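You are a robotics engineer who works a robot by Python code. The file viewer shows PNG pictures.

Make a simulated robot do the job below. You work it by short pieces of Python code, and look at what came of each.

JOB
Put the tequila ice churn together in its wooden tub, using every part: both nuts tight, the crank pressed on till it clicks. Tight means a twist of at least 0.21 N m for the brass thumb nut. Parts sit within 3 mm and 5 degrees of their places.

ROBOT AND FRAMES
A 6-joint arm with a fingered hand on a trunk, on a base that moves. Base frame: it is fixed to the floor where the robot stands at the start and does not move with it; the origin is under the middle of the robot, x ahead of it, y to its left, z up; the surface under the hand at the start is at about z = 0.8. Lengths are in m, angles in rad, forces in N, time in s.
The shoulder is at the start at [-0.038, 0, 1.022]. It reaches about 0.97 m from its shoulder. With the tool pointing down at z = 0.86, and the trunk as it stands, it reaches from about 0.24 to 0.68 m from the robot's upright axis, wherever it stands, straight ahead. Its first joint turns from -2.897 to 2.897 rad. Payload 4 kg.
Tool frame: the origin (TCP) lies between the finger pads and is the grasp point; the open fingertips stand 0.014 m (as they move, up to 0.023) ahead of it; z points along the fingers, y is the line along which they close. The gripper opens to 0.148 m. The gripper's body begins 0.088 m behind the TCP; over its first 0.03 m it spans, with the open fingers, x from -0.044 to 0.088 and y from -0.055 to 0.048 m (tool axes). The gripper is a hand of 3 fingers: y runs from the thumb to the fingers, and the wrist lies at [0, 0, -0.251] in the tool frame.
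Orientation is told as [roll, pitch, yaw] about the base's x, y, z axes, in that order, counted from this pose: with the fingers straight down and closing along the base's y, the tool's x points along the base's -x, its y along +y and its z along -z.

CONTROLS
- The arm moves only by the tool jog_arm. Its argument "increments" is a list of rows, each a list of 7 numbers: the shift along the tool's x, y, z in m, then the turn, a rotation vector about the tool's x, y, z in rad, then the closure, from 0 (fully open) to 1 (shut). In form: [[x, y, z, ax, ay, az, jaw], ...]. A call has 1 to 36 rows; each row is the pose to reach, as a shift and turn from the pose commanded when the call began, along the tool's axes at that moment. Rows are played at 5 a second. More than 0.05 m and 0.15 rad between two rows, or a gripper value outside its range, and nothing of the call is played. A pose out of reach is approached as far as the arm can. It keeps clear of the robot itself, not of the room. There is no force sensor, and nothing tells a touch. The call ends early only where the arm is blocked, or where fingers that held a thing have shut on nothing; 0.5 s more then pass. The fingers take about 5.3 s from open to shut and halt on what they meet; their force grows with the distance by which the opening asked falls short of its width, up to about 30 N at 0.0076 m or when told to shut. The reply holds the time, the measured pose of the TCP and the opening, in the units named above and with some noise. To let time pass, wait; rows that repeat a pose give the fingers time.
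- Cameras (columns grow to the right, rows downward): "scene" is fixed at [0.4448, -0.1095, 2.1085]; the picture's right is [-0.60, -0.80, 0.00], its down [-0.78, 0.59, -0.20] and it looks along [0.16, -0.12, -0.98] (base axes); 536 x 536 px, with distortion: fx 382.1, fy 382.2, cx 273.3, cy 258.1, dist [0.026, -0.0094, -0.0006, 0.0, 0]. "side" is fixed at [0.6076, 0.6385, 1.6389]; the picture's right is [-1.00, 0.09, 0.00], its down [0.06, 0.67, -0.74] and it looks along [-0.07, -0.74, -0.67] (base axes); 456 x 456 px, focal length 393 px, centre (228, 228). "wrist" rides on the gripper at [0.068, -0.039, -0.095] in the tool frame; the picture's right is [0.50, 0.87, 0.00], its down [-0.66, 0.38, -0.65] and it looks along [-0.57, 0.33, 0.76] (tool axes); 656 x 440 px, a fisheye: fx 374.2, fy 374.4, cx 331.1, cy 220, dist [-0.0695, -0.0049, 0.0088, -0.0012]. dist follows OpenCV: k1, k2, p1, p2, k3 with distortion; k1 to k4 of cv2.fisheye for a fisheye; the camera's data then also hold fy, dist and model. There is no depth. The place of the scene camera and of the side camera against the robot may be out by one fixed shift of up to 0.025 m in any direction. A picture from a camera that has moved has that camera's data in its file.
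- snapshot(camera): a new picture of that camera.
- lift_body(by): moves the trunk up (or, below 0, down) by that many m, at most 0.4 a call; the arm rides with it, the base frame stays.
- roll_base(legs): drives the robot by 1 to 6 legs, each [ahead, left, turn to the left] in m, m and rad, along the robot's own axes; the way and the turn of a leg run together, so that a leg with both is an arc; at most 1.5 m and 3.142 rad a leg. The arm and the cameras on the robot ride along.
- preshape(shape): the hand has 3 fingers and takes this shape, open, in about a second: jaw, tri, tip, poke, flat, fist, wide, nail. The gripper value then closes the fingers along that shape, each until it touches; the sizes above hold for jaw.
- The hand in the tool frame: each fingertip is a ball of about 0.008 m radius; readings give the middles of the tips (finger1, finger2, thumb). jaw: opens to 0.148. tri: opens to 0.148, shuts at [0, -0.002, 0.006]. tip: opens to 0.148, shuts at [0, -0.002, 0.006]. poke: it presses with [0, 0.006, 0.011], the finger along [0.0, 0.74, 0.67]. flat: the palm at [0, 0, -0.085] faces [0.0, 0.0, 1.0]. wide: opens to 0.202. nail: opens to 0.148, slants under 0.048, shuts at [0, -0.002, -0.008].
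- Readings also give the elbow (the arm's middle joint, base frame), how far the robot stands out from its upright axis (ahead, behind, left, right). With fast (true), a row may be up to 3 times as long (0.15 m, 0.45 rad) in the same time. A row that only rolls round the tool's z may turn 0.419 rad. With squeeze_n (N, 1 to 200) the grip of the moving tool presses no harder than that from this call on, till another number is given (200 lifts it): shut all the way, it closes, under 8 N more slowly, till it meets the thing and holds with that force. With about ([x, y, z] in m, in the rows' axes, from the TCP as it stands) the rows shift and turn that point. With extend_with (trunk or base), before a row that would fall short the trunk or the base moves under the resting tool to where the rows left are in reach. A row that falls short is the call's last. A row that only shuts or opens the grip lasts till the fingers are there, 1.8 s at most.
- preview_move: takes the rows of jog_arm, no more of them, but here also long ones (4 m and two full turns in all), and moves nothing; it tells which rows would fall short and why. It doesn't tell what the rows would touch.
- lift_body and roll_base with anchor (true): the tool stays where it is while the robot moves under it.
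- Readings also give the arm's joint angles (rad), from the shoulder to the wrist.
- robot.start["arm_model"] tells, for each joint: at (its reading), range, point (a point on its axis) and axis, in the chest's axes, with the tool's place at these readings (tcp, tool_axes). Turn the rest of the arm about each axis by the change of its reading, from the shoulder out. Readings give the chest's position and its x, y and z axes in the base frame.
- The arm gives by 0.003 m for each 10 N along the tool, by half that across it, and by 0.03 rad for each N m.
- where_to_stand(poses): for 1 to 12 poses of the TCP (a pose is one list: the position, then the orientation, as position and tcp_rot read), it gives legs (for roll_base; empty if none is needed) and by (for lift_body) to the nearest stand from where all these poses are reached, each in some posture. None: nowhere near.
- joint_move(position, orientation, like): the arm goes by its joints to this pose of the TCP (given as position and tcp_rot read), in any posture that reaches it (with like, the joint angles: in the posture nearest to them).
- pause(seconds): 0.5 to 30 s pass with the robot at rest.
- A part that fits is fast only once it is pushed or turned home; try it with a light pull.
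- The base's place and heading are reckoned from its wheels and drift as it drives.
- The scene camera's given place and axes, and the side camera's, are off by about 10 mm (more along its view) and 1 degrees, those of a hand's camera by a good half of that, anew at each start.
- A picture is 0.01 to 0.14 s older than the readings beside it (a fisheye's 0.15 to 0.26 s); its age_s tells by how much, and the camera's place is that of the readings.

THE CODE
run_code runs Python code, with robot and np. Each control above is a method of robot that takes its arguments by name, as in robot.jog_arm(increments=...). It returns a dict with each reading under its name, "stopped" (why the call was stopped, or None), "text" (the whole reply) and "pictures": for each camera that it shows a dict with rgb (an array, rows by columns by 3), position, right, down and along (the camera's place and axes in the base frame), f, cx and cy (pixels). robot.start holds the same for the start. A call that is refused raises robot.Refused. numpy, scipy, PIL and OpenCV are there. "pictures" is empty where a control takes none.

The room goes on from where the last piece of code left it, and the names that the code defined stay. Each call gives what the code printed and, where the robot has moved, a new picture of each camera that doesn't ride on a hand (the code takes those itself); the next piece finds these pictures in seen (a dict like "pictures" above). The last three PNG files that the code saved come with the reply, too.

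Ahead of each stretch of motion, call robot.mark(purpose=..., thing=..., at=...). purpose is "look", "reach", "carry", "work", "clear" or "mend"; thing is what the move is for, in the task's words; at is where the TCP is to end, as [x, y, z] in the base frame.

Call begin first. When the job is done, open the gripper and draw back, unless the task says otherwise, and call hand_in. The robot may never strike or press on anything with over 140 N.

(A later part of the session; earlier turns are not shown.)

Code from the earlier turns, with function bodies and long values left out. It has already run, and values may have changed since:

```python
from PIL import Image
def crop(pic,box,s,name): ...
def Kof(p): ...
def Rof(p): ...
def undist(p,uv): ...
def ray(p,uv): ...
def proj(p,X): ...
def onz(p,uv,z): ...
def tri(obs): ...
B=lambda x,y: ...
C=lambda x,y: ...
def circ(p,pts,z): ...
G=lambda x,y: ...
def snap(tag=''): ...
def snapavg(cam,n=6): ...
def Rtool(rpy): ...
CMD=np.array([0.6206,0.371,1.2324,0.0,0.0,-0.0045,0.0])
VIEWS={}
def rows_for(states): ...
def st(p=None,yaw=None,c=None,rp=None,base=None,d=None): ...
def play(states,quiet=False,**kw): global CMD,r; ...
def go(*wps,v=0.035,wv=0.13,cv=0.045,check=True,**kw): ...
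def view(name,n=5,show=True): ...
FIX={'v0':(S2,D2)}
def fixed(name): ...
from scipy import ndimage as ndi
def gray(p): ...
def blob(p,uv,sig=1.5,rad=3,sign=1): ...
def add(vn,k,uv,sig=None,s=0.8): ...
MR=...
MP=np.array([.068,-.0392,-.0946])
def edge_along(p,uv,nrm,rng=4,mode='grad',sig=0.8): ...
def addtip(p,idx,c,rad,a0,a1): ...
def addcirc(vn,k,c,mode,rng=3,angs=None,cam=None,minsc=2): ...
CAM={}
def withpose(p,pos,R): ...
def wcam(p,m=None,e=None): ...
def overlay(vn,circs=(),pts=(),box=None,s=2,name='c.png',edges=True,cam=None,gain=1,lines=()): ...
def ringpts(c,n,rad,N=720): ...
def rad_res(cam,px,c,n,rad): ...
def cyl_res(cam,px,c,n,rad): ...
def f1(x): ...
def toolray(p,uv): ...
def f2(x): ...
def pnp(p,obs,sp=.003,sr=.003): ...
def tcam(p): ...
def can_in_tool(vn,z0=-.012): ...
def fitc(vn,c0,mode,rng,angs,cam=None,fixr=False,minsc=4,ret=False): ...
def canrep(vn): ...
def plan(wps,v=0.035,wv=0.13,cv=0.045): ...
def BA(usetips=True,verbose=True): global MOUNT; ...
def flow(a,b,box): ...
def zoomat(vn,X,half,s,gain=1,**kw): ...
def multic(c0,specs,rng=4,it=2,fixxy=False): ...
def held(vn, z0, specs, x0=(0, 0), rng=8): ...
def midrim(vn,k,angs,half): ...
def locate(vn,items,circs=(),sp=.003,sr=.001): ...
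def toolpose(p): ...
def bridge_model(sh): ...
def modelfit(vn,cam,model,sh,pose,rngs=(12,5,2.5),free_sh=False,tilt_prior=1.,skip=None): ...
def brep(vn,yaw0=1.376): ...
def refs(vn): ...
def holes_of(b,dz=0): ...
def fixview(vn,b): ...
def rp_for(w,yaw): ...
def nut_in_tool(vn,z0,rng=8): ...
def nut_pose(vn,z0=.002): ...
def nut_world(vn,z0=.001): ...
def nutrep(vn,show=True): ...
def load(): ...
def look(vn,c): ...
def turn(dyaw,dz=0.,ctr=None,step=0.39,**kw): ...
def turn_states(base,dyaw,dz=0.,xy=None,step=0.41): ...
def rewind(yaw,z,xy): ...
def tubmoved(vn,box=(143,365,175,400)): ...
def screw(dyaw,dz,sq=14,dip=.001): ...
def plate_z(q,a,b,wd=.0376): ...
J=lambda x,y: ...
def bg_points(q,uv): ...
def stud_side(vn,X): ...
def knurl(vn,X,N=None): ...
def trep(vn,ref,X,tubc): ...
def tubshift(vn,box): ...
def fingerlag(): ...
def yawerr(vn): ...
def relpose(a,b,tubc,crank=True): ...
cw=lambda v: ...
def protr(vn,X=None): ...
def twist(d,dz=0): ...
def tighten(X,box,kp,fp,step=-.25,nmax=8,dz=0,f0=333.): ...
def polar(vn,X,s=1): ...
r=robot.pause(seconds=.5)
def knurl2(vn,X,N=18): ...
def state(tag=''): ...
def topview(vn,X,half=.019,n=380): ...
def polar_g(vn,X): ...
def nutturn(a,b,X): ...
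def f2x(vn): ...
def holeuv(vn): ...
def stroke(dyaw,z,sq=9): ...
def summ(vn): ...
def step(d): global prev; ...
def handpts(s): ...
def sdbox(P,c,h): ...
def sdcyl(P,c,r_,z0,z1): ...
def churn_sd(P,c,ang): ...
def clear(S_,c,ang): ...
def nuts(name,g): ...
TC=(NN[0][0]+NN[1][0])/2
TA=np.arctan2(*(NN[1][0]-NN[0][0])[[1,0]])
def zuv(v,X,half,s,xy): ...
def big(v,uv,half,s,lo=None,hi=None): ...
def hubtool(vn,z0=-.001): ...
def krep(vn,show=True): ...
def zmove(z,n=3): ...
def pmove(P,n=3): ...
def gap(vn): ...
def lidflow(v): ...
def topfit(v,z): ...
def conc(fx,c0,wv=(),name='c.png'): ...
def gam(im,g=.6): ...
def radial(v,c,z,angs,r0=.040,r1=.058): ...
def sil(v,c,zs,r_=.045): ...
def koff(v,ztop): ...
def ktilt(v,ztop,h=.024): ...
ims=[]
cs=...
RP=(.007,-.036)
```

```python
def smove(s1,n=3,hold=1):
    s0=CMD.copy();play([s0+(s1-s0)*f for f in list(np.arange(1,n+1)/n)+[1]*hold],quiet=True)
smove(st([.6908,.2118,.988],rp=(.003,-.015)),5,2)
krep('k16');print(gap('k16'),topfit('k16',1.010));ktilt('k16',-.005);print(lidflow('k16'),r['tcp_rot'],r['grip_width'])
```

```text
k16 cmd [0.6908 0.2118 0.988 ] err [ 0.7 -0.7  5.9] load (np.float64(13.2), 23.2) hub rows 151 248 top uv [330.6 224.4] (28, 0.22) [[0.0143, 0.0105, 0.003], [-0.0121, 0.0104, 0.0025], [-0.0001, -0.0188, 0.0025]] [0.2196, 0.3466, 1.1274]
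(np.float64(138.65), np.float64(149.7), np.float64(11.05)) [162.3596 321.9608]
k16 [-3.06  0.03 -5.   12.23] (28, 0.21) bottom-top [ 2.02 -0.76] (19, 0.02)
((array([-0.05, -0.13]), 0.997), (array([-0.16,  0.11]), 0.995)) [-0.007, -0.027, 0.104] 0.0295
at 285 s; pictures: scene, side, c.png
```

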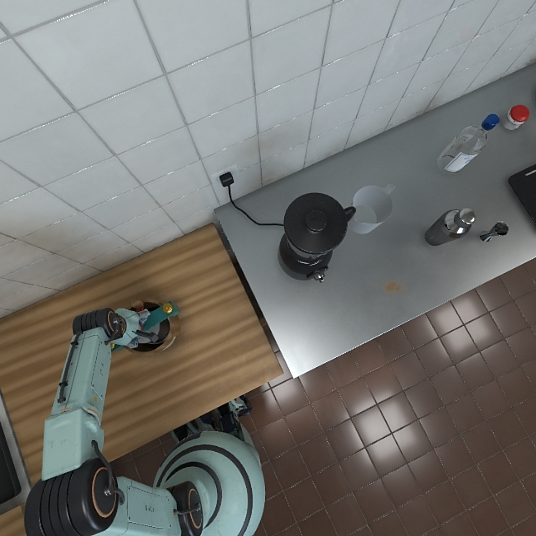

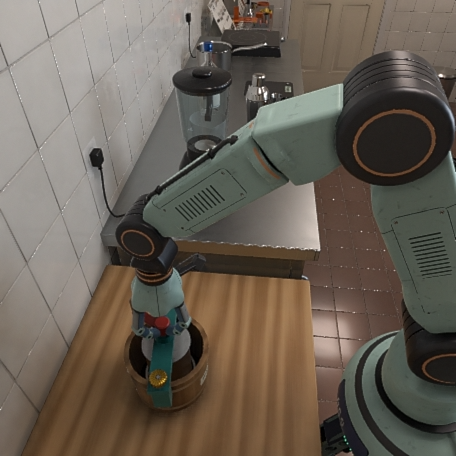

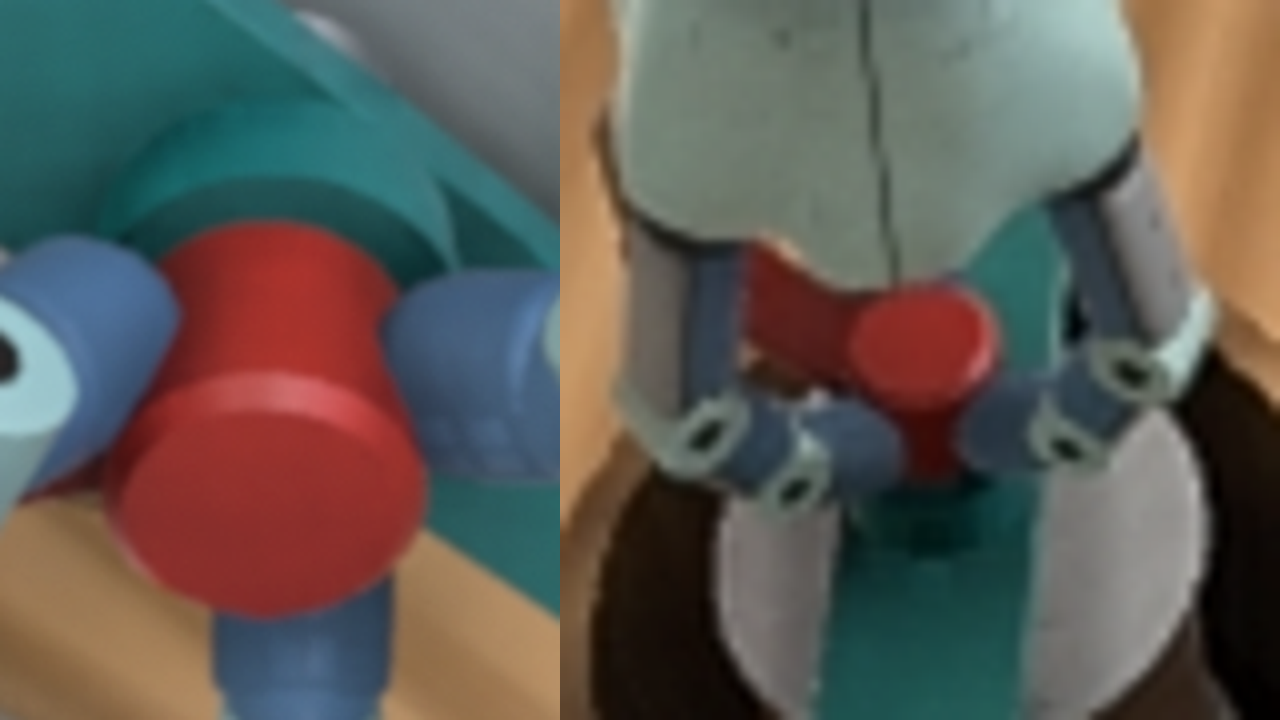

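```python
smove(st([.6908,.2118,1.0015]),4,1)
krep('k17',False);print(gap('k17'),topfit('k17',1.010));ktilt('k17',-.0075);print(r['tcp_rot'],relpose('k6','k17',TC[:2]))
smove(st([.6908,.2118,1.0045]),2,2)
krep('k18');print(gap('k18'),topfit('k18',1.010));ktilt('k18',-.0075);print(lidflow('k18'),r['tcp_rot'],relpose('k17','k18',TC[:2]))
```

```text
k17 cmd [0.6908 0.2118 1.0015] err [0.6 0.  1.1] load (np.float64(2.3), 7.2) hub rows 149 245 top uv [330.7 221.3] (28, 0.21) [[0.0143, 0.0105, 0.003], [-0.0117, 0.0099, 0.0039], [-0.0004, -0.0186, 0.0041]] [0.2212, 0.3461, 1.1259]
(np.float64(136.0), np.float64(147.5), np.float64(11.5)) [162.5596 321.9608]
k17 [ 0.12 -1.77 -7.5  11.81] (28, 0.19) bottom-top [ 0.83 -0.21] (19, 0.04)
[0.003, -0.017, 0.104] [ 0.8 -0.7  2.2 -7.1 -0.5  1.7]
k18 cmd [0.6908 0.2118 1.0045] err [ 0.6  0.  -0.3] load (np.float64(-0.8), 4.2) hub rows 148 243 top uv [330.7 220. ] (28, 0.13) [[0.0128, 0.0106, 0.0042], [-0.0117, 0.0099, 0.0039], [-0.0003, -0.0203, 0.004]] [0.2215, 0.346, 1.126]
(np.float64(134.0), np.float64(146.5), np.float64(12.5)) [162.3596 322.0608]
k18 [ 0.63 -2.09 -7.5  11.69] (28, 0.12) bottom-top [ 0.66 -0.19] (19, 0.04)
((array([-0.1,  0. ]), 0.997), (array([-0.19,  0.2 ]), 0.996)) [0.004, -0.015, 0.104] [-0.1  1.  -2.2  2.9  2.1 -0. ]
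at 287 s; pictures: scene, side, c.png
```

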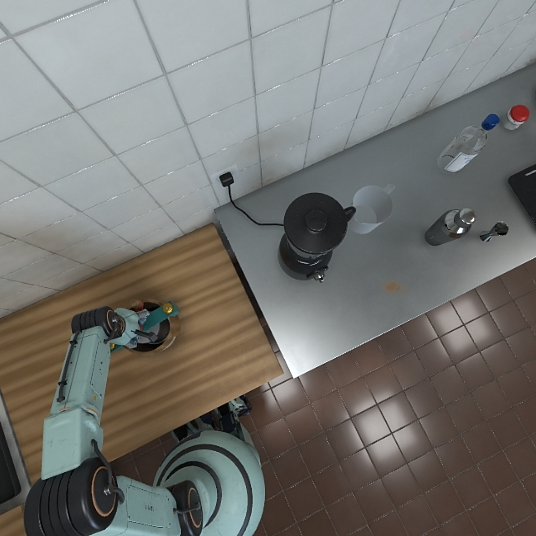

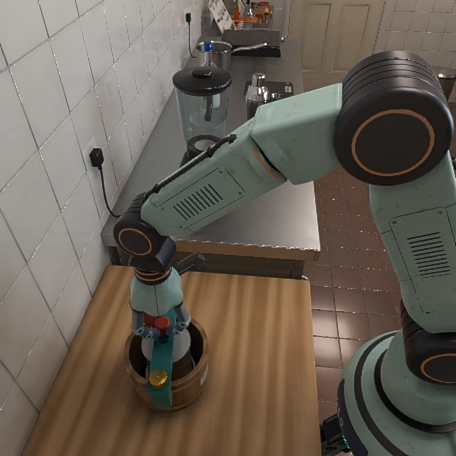

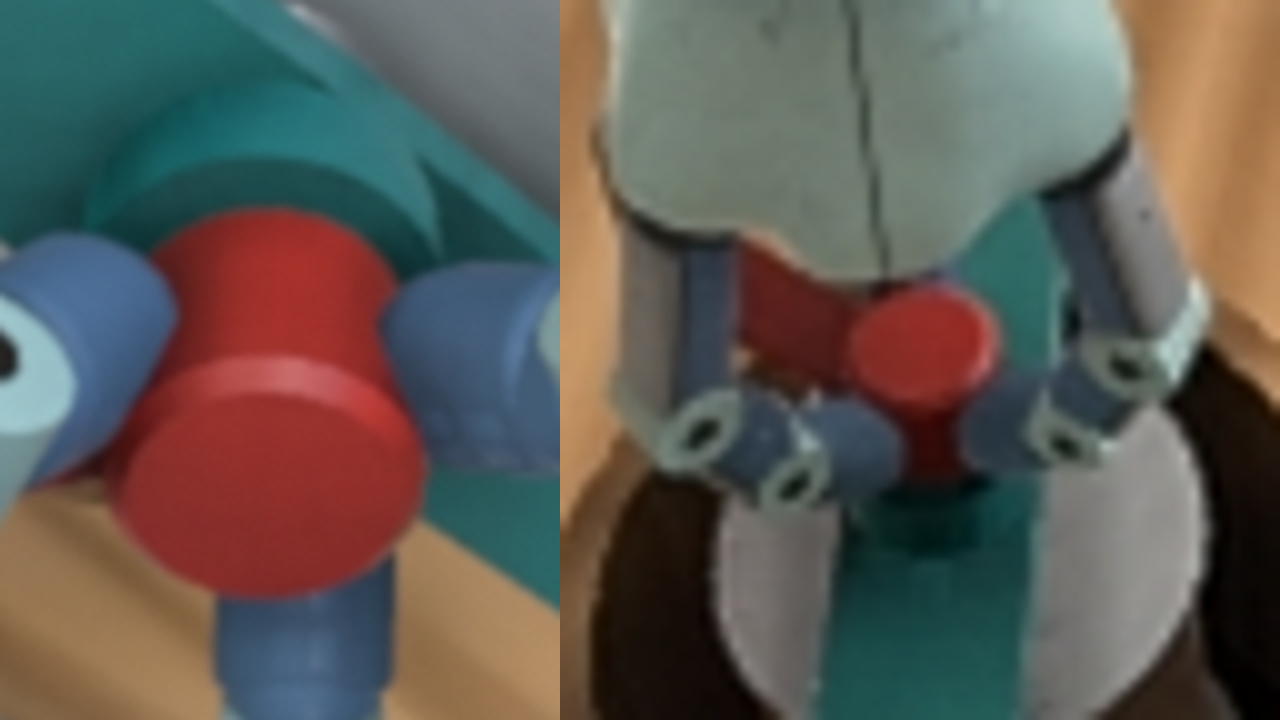

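```python
smove(st([.6908,.2115,1.007]),2,2)
krep('k19');print(gap('k19'),topfit('k19',1.012));ktilt('k19',-.006);print(lidflow('k19'),r['tcp_rot'],relpose('k18','k19',TC[:2]))
```

```text
k19 cmd [0.6908 0.2115 1.007 ] err [ 0.6 -0.3 -0.3] load (np.float64(-0.9), 3.2) hub rows 148 243 top uv [330.5 219.9] (29, 0.13) [[0.0128, 0.0106, 0.0042], [-0.0117, 0.0099, 0.0039], [-0.0003, -0.0203, 0.004]] [0.2216, 0.3461, 1.1261]
(np.float64(133.0), np.float64(146.5), np.float64(13.5)) [162.6419 320.933 ]
k19 [-0.52 -1.46 -6.   11.89] (29, 0.12) bottom-top [ 1.06 -0.39] (19, 0.04)
((array([-0.13, -0.01]), 0.997), (array([-0.16,  0.23]), 0.996)) [0.004, -0.015, 0.104] [-0.3 -0.7 -0.5  0.5 -0.6 -0.6]
at 288 s; pictures: scene, side, c.png
```

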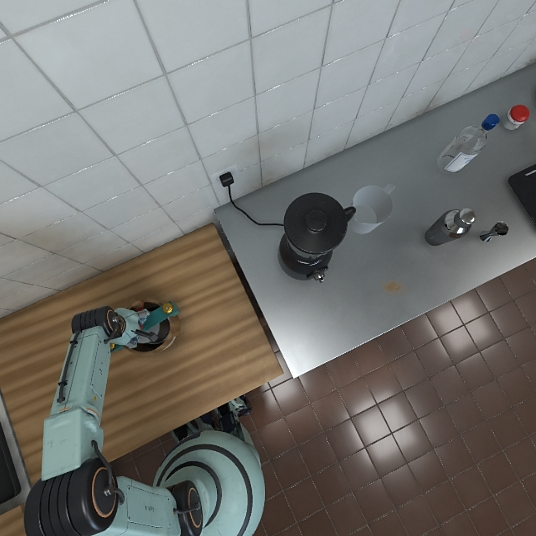

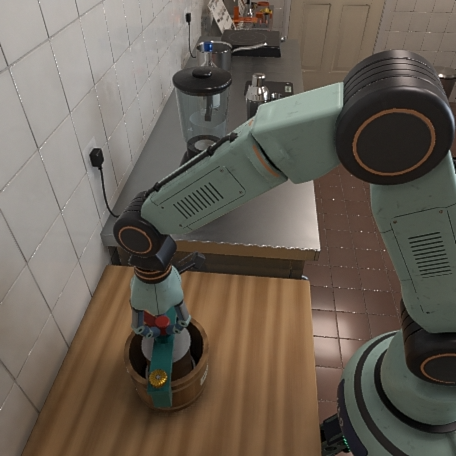

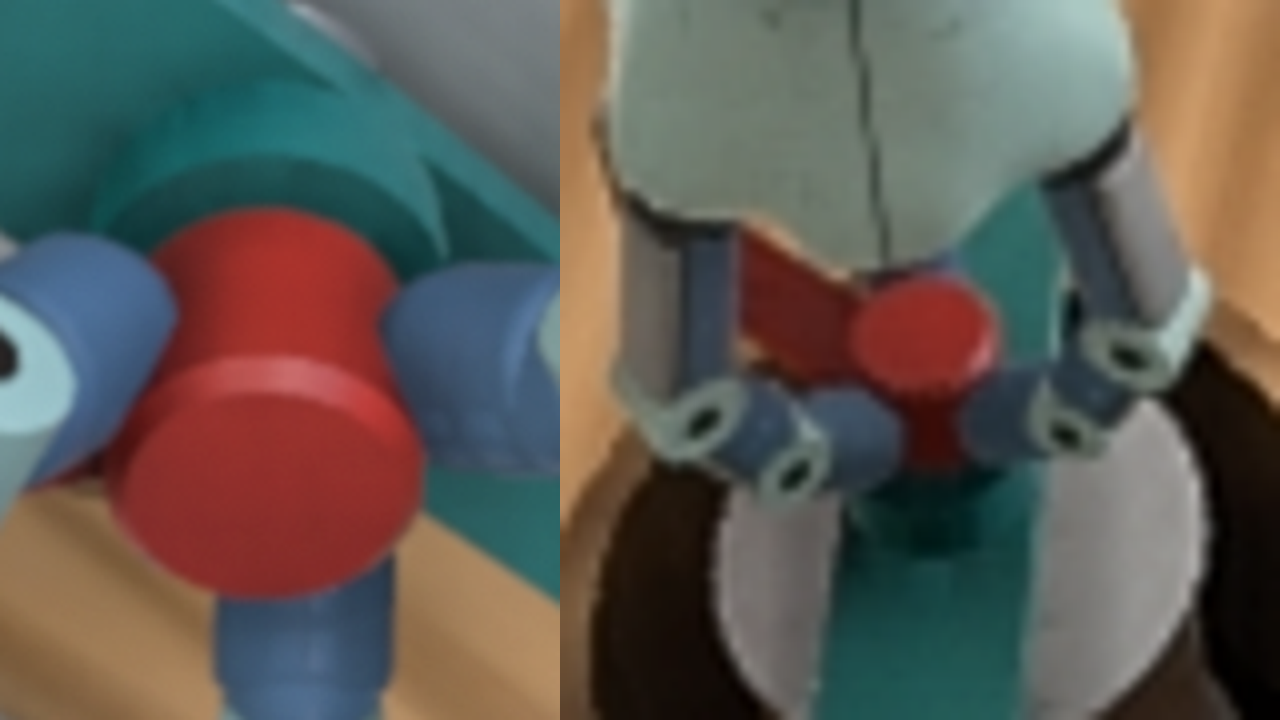

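```python
smove(st([.6906,.2114,1.0195]),4,2)
krep('k20');ktilt('k20',-.006);print(lidflow('k20'),r['tcp_rot'],relpose('k19','k20',TC[:2]),relpose('k12','k20',TC[:2]))
for v in('k5','k6','k10','k11','k12','k13','k14','k17','k18','k19','k20'):
    p=VIEWS[v];Rc=Rof(p)@MR.T;print(v,((p['position']-Rc@MP-p['cmd'][:3])*1e3).round(1),((np.array(p['read']['position'])-p['cmd'][:3])*1e3).round(1),p['read']['chest position'])
```

```text
k20 cmd [0.6906 0.2114 1.0195] err [ 0.7 -0.2 -0.3] load (np.float64(-0.8), 2.2) hub rows 146 243 top uv [330.3 219.4] (28, 0.17) [[0.0128, 0.0106, 0.0042], [-0.0117, 0.0099, 0.0039], [-0.0003, -0.0203, 0.004]] [0.2217, 0.346, 1.1261]
k20 [-0.37 -1.65 -6.   11.99] (28, 0.16) bottom-top [ 1.09 -0.24] (19, 0.08)
((array([-0.25, -0.49]), 0.996), (array([-0.38, -0.47]), 0.996)) [0.004, -0.016, 0.104] [ 0.2 -0.  -0.6  1.1  0.7  0.1] [-0.7  0.3  1.1 -1.3  2.4  1.1]
k5 [ 1.1 -0.4  0.3] [0.9 1.4 0. ] [0.2228, 0.3438, 1.1257]
k6 [ 0.9 -0.4 -1.1] [ 1.4 -1.7  0.4] [0.2228, 0.3438, 1.1257]
k10 [ 0.7 -2.1  0.2] [-1.  -0.7  0.8] [0.222, 0.3457, 1.1265]
k11 [ 0.7 -0.9 -0.2] [-0.9 -0.3 -0.2] [0.2219, 0.3456, 1.1265]
k12 [ 1.3 -1.3 -0.4] [ 0.1 -0.5  0.5] [0.2216, 0.3457, 1.1265]
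k13 [ 1.1 -1.3 -0.8] [0.  1.  0.8] [0.2218, 0.3457, 1.1265]
k14 [ 2.1 -0.3 -1.1] [0.9 0.6 1.6] [0.2218, 0.3456, 1.1265]
k17 [1.  0.2 1.8] [0.4 0.5 2.8] [0.2212, 0.3461, 1.1259]
k18 [ 0.5 -1.3 -1.2] [ 0.8  1.8 -0.4] [0.2215, 0.346, 1.126]
k19 [ 0.5 -1.3 -1.3] [ 0.9  0.4 -0.5] [0.2216, 0.3461, 1.1261]
k20 [ 1.6 -0.8 -0.9] [ 0.   0.3 -0.8] [0.2217, 0.346, 1.1261]
at 289 s; pictures: scene, side, c.png
```

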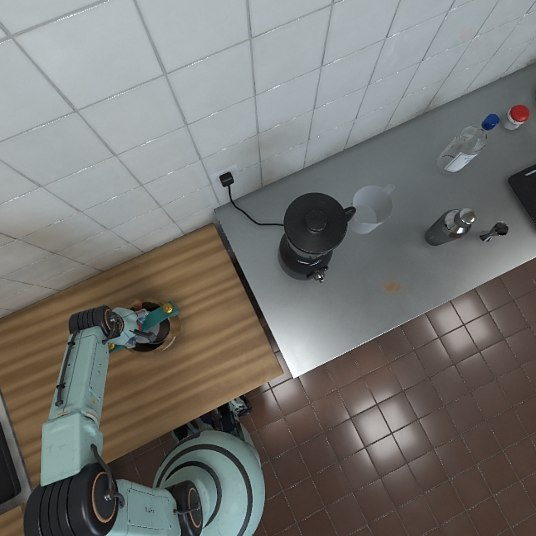

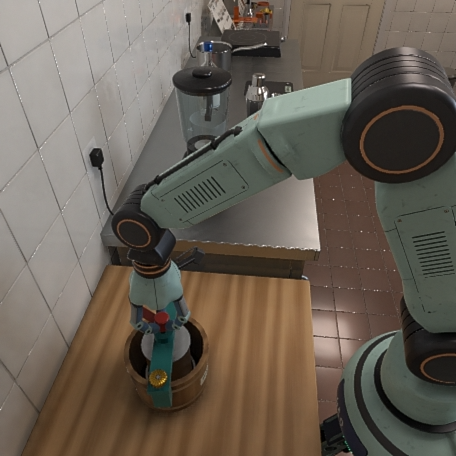

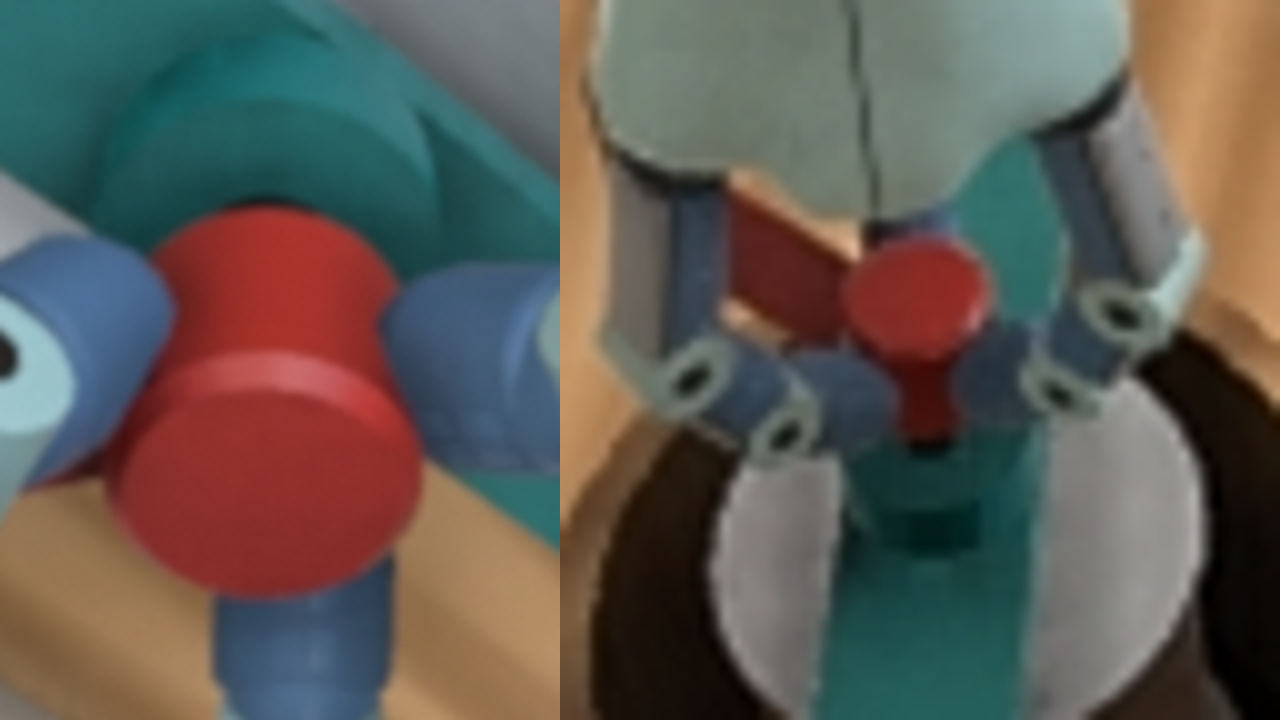

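```python
A=np.arange(0,360,4)
for v in('k5','k12','k13','k15','k18','k19','k20'):
    VIEWS['Sx'],VIEWS['Dx']=FIX[v]
    d=fitc('Dx',[.6891,.2069,.942,.0484],'down',1.5,np.r_[-20:60:4,112:200:4],cam=CAM['D'],fixr=True,minsc=8)
    w=fitc(v,[.690,.2094,.9445,.048],'down',6,np.r_[120:260:4],fixr=True);rm=fitc(v,[.6922,.210,.9235,.0746],'up',6,np.r_[110:260:4],fixr=True)
    VIEWS['Sr']=FIX['k19'][0]
    print(v,'side',(d[0][:2]*1e3).round(2),d[1:],'wrist lid',(w[0][:2]*1e3).round(2),w[1:],'rim',(rm[0][:2]*1e3).round(2),rm[1:],'diff',((w[0]-rm[0])[:2]*1e3).round(2))
Image.fromarray(np.vstack([np.hstack([overlay(v,box=(130,0,530,220),s=2,gain=1.4,edges=False,name=None) for v in row]) for row in(('k5','k20'),('k12','k19'))])).save('c.png')
ims=[]
for v in('k5','k12','k19','k20'):
    VIEWS['Sx'],VIEWS['Dx']=FIX[v];ims.append(np.vstack([zoomat('Dx',[.689,.207,.942],33,6,1.4),zoomat('Sx',[.689,.207,.942],22,9,1.4)]))
Image.fromarray(np.hstack(ims)).save('d.png')
```

```text
k5 side [689.45 207.25] (41, 0.18) wrist lid [689.66 208.77] (33, 0.12) rim [691.79 209.43] (19, 0.1) diff [-2.13 -0.66]
k12 side [690.04 207.18] (42, 0.18) wrist lid [689.87 209.  ] (33, 0.06) rim [691.2  210.02] (20, 0.14) diff [-1.34 -1.02]
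k13 side [690.05 207.17] (42, 0.18) wrist lid [689.79 208.96] (33, 0.06) rim [691.08 209.63] (20, 0.18) diff [-1.29 -0.67]
k15 side [690.03 207.34] (42, 0.2) wrist lid [690.19 208.11] (33, 0.14) rim [691.9  208.75] (20, 0.22) diff [-1.71 -0.64]
k18 side [690.21 207.56] (41, 0.19) wrist lid [690.58 208.4 ] (32, 0.09) rim [691.86 208.84] (22, 0.07) diff [-1.28 -0.43]
k19 side [690.18 207.56] (42, 0.19) wrist lid [690.96 209.01] (33, 0.07) rim [692.16 209.41] (22, 0.12) diff [-1.2 -0.4]
k20 side [690.52 206.68] (42, 0.17) wrist lid [690.93 209.36] (33, 0.06) rim [691.99 209.53] (20, 0.19) diff [-1.06 -0.17]
at 289 s; pictures: c.png, d.png
```

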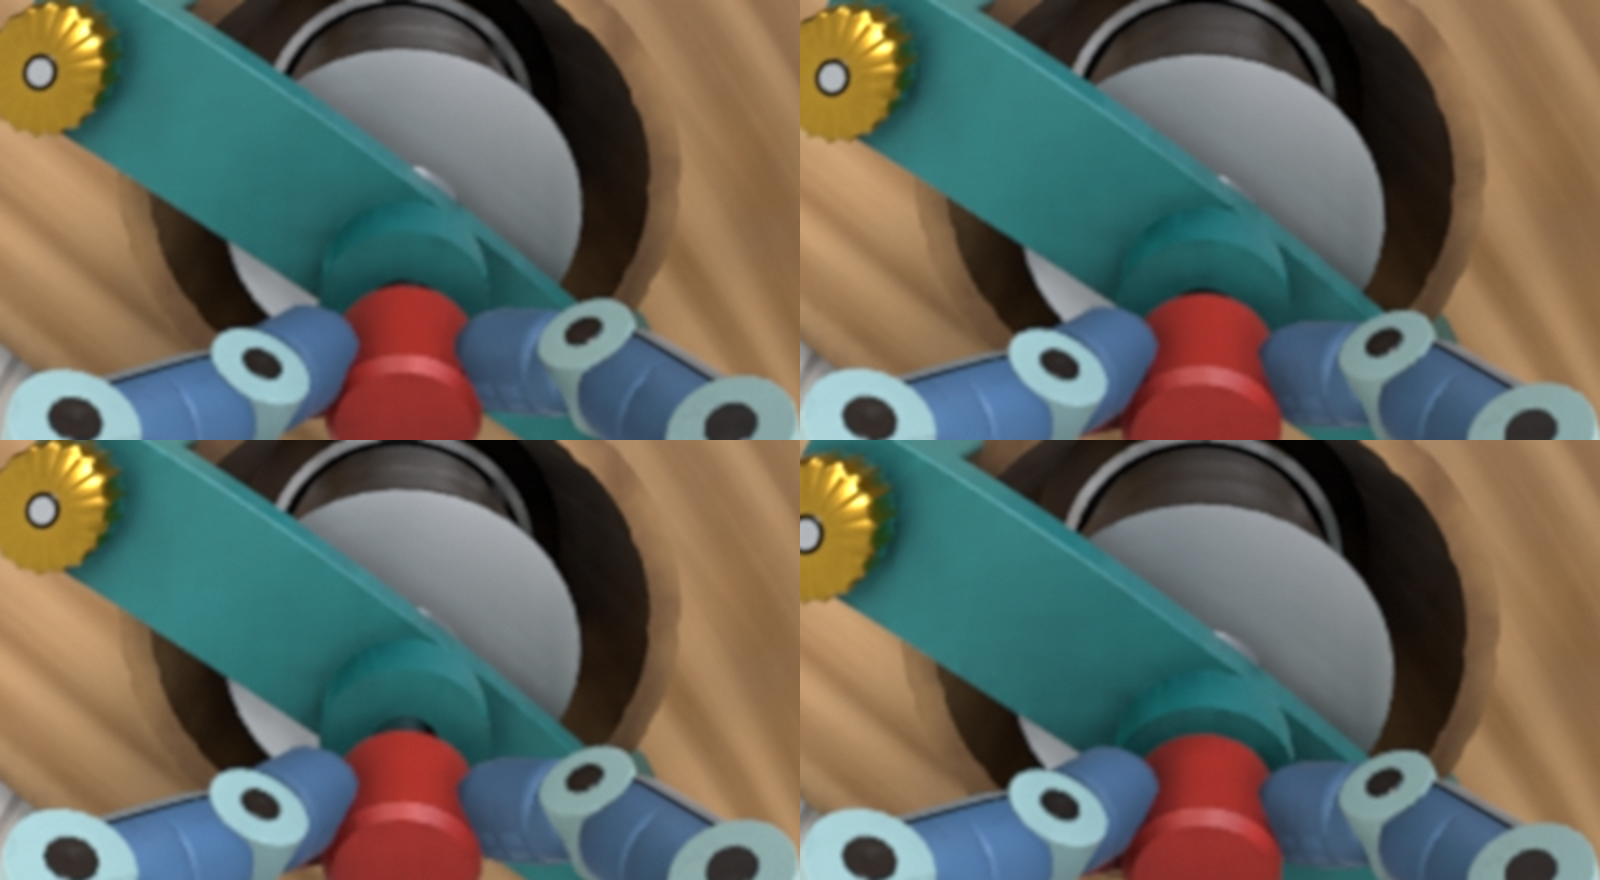

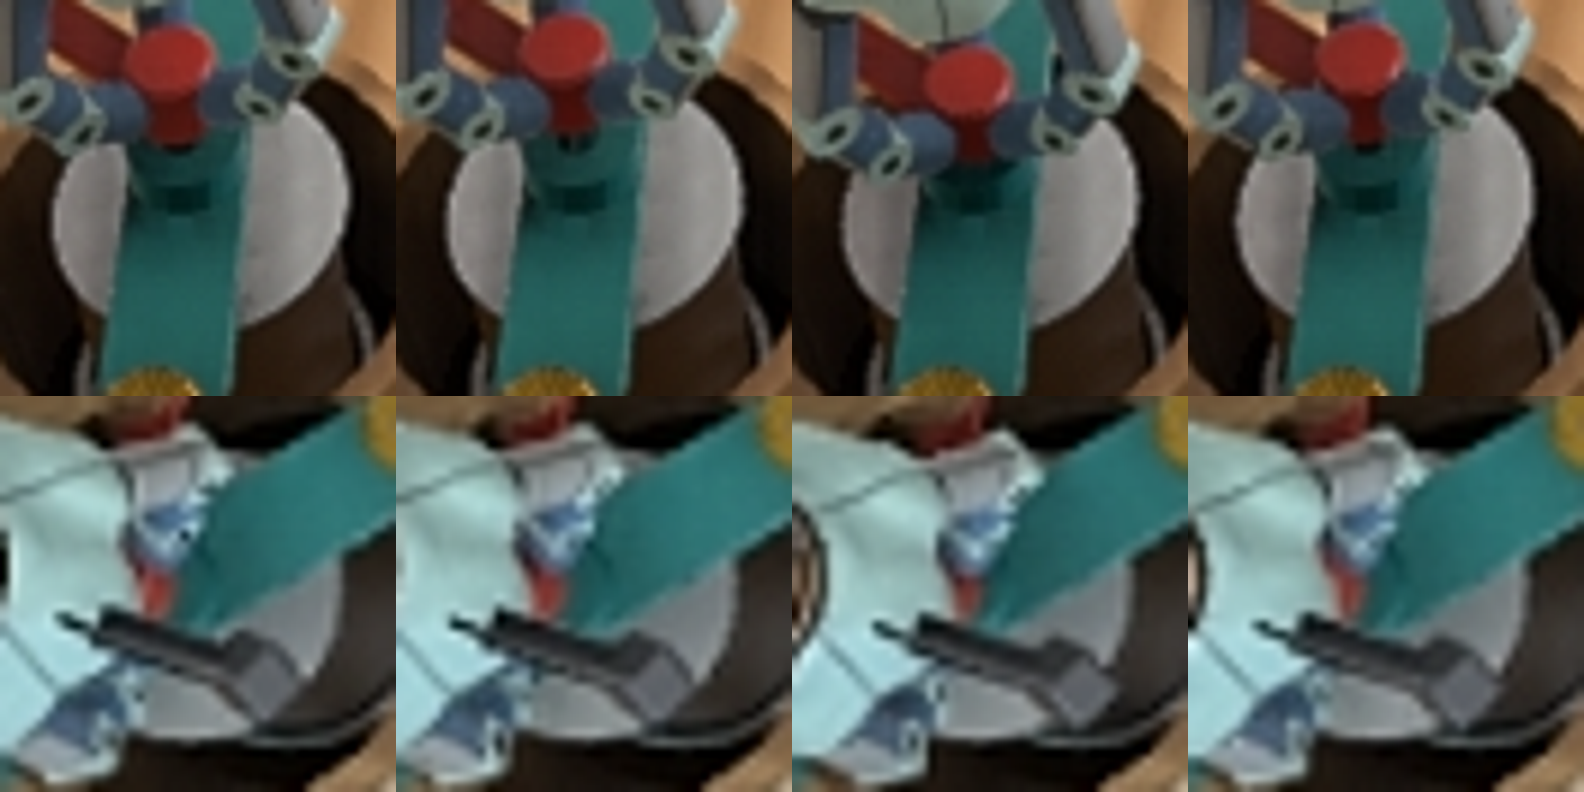

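```python
robot.mark(purpose='work',thing='crank',at=[.6907,.2115,1.0015])
smove(st([.6907,.2115,1.0015]),6,1)
krep('k21');print(gap('k21'),topfit('k21',1.010));ktilt('k21',-.0065);print(lidflow('k21'),r['tcp_rot'],relpose('k17','k21',TC[:2]))
```

```text
k21 cmd [0.6907 0.2115 1.0015] err [ 0.3 -0.4  0.9] load (np.float64(1.9), 7.2) hub rows 148 243 top uv [330.5 220.2] (30, 0.12) [[0.0132, 0.0096, 0.0032], [-0.0117, 0.0099, 0.0039], [-0.0003, -0.0203, 0.004]] [0.2212, 0.3462, 1.1261]
(np.float64(135.9), np.float64(146.65), np.float64(10.75)) [162.6596 321.6608]
k21 [-0.24 -1.65 -6.5  11.87] (30, 0.11) bottom-top [ 0.93 -0.28] (19, 0.03)
((array([-0.21, -0.1 ]), 0.996), (array([-0.3 ,  0.16]), 0.995)) [0.002, -0.018, 0.104] [-0.3  0.2  0.3  3.7  1.2 -0.4]
at 291 s; pictures: scene, side, c.png
```

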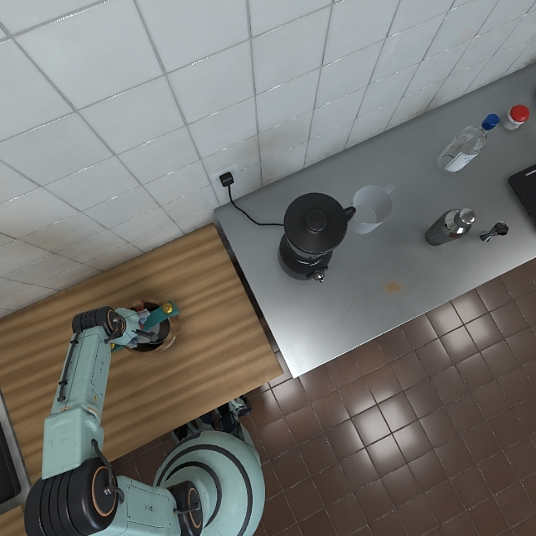

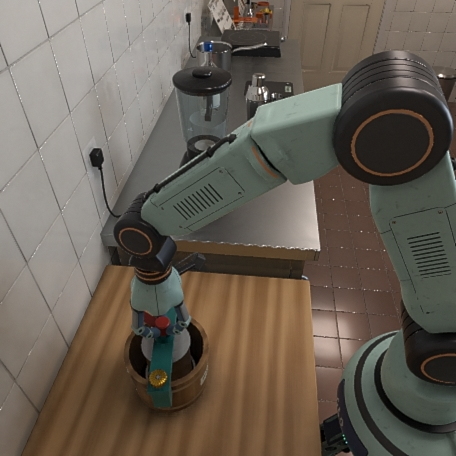

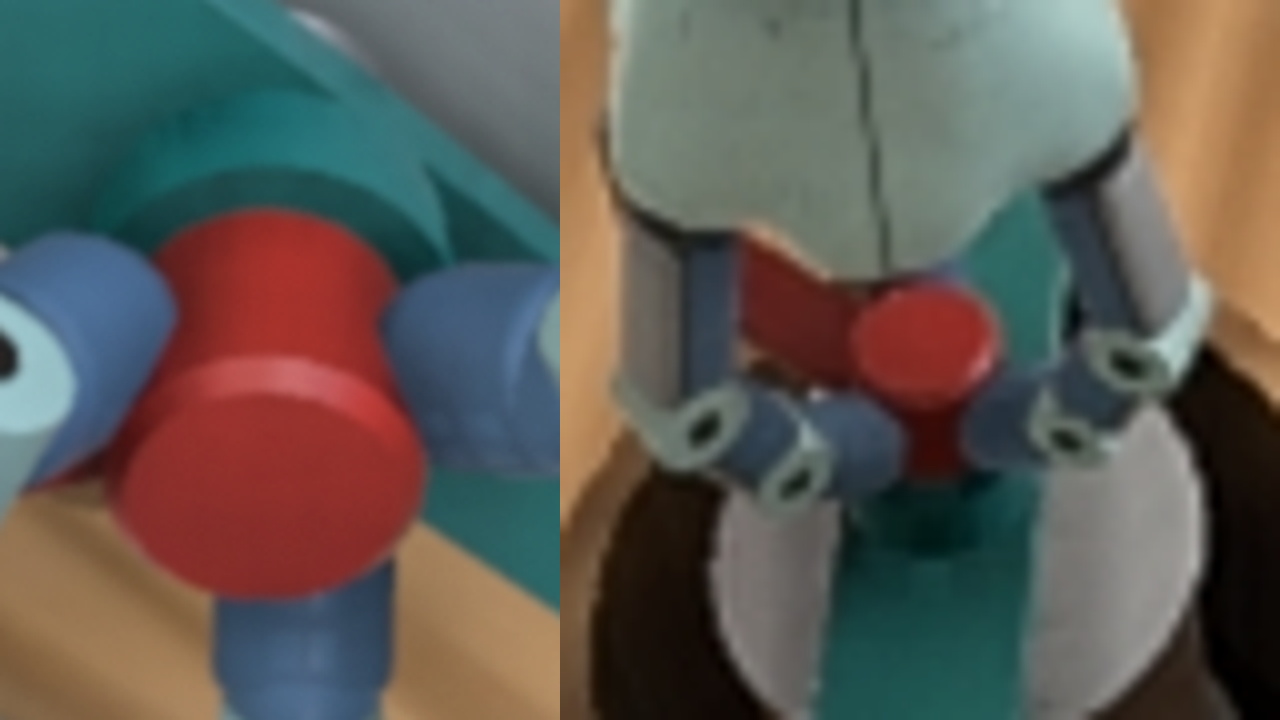

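```python
robot.mark(purpose='clear',thing='crank',at=[.54,.12,1.01])
play([st(d=[0,0,.002]),st(d=[0,0,.002],c=.68)],quiet=True)
view('k22',show=False);fixed('k22');print(gap('k22'),topfit('k22',1.010))
W=[st([.688,.210,1.04],rp=(0,0),c=.64),st([.62,.168,1.045],.1,rp=(0,0),c=.55),st([.54,.12,1.01],.3,rp=(0,0),c=.45)]
s=plan(W,.03,.12);print(clear(s,TC[:2],TA))
go(*W,v=.03,wv=.12);view('k23');fixed('k23')
Image.fromarray(np.hstack([overlay('k22',box=(225,100,405,280),s=4,gain=1.4,name=None,edges=False),zoomat('k23',[.691,.209,.985],60,6,1.3)])).save('d.png')
```

```text
(np.float64(136.0), np.float64(146.5), np.float64(10.5)) [162.7596 321.4608]
[14, 27, 25, 24, 35, 53, 70, 82, 84, 83, 83]
t 294.6 cmd [0.54 0.12 1.01 0.   0.   0.3  0.45] 
  err mm [ 0.3 -0.4 -1. ] rot [0.003, 0.002, 0.3] w 0.0807 q [0.696, 0.063, 0.0, 2.21, 0.127, 0.771, -2.662] 
  tips [[0.0405, 0.0241, 0.006], [-0.0418, 0.0242, 0.0054], [-0.0003, -0.0492, 0.0064]] chest [0.2215, 0.3461, 1.1261] [0.2788, 0.3447, -0.007]
at 295 s; pictures: scene, side, c.png, d.png
```

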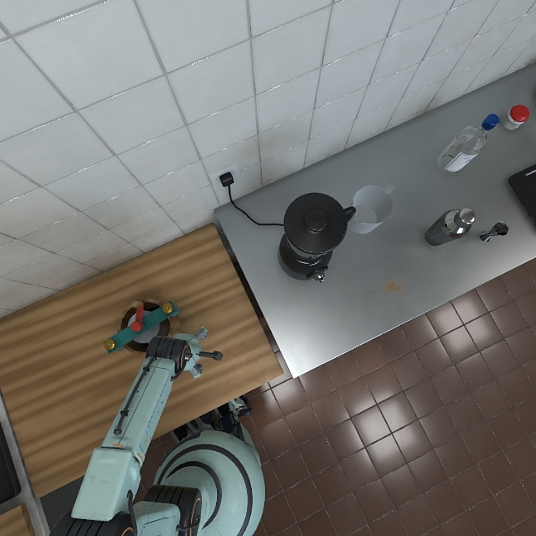

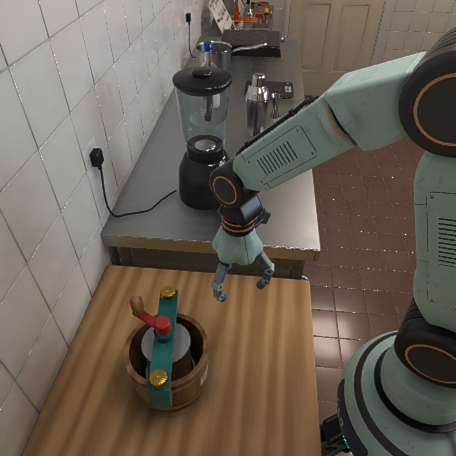

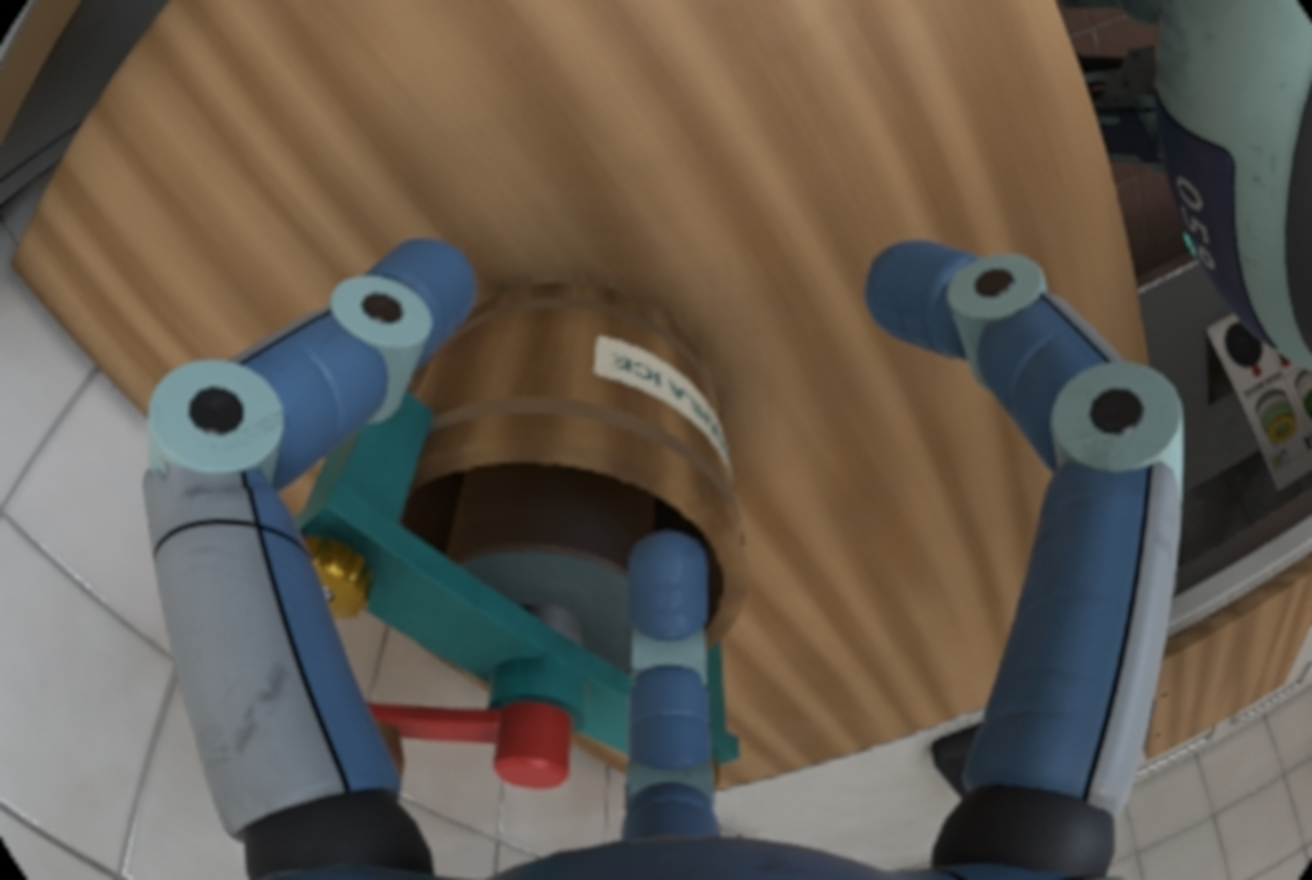

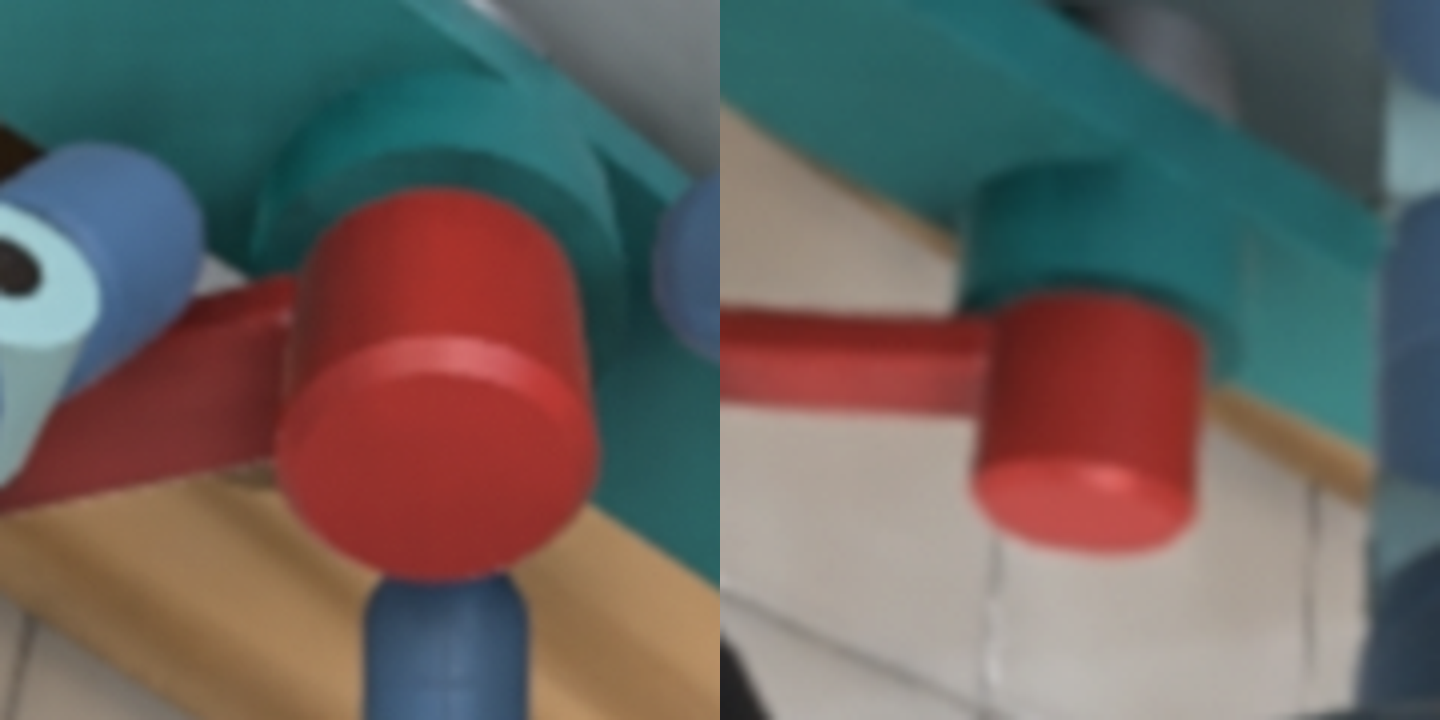

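```python
def edges2(v,c):
    q=wcam(VIEWS[v]);o=q['position'];a=(o[:2]-c[:2]);a/=np.linalg.norm(a);im=VIEWS[v]['rgb'].astype(float);out=[]
    for da in np.radians(np.arange(-25,26,5)):
        e=np.array([a[0]*np.cos(da)-a[1]*np.sin(da),a[0]*np.sin(da)+a[1]*np.cos(da)]);rs=np.arange(.006,.028,.00005)
        u=proj(q,np.c_[c[0]+rs*e[0],c[1]+rs*e[1],c[2]+0*rs]);f=lambda ch:np.gradient(ndi.map_coordinates(ndi.gaussian_filter(im[:,:,ch],(.3,1)),[u[:,1],u[:,0]],order=3))
        i=f(0).argmin();k=(rs>rs[i]+.002)&(rs<rs[i]+.009);j=np.where(k)[0][(f(1)+f(2))[k].argmax()];out.append((rs[i],rs[j]))
    out=np.median(out,0),np.median(np.diff(out,axis=1));cot=(np.linalg.norm(o[:2]-c[:2])-.014)/(o[2]-c[2]);print(v,out,cot);return out[1],cot
c=np.array([.6915,.2098,.9855]);(d1,c1),(d2,c2)=edges2('k22',c),edges2('k23',c);g=(d2-d1)/(c2-c1);print('gap mm',g*1e3,'ledge',(d1-g*c1)*1e3)
VIEWS['Sx'],VIEWS['Dx']=FIX['k23'];A=np.arange(0,360,5)
for k,c0,md in(('rim',[.6914,.2076,.923,.0745],'up'),('lid',[.690,.207,.9425,.048],'down')): print(k,multic(c0,[('Sx',md,A),('Dx',md,A)],rng=2))
print(radial('k22',fitc('k22',[.6915,.2095,.8315,.0518],'ridge',5,np.r_[170:265:5],fixr=True)[0],.8315,range(176,260,10)))
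ims=[]
for cam,i in(('scene',0),('side',1)):
    a=robot.start['pictures'][cam]['rgb'].astype(float);b=FIX['k23'][i]['rgb'].astype(float);b*=np.median(a/(b+1),axis=(0,1))
    d=np.clip(np.abs(ndi.gaussian_filter(a-b,(.7,.7,0)))*4,0,255)
    ims.append(np.hstack([np.array(Image.fromarray(np.clip(x,0,255).astype(np.uint8)).resize((536,536))) for x in(a,b,d)]))
Image.fromarray(np.vstack(ims)).save('c.png')
Image.fromarray(np.hstack([zoomat('Dx',[.691,.208,.94],70,5,1.4),zoomat('Sx',[.691,.208,.94],50,7,1.4)])).save('d.png')
```

```text
k22 (array([0.0147, 0.019 ]), np.float64(0.004349999999999974)) 0.5990960379822005
k23 (array([0.0211, 0.0258]), np.float64(0.004399999999999973)) 1.9206310081890126
gap mm 0.03783479145631312 ledge 4.3273333263406135
rim (array([0.6913, 0.2076, 0.9235, 0.0742]), 0.1)
lid (array([0.6905, 0.2075, 0.9421, 0.0483]), 0.1)
[(176, np.float64(47.7), np.float64(49.9), np.float64(2.2)), (186, np.float64(47.9), np.float64(49.9), np.float64(2.0)), (196, np.float64(48.0), np.float64(49.8), np.float64(1.8)), (206, np.float64(47.9), np.float64(50.0), np.float64(2.1)), (216, np.float64(47.6), np.float64(49.6), np.float64(2.0)), (226, np.float64(47.6), np.float64(49.8), np.float64(2.2)), (236, np.float64(47.4), np.float64(49.6), np.float64(2.2)), (246, np.float64(47.1), np.float64(49.5), np.float64(2.4)), (256, np.float64(46.7), np.float64(49.4), np.float64(2.7))]
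at 295 s; pictures: c.png, d.png
```

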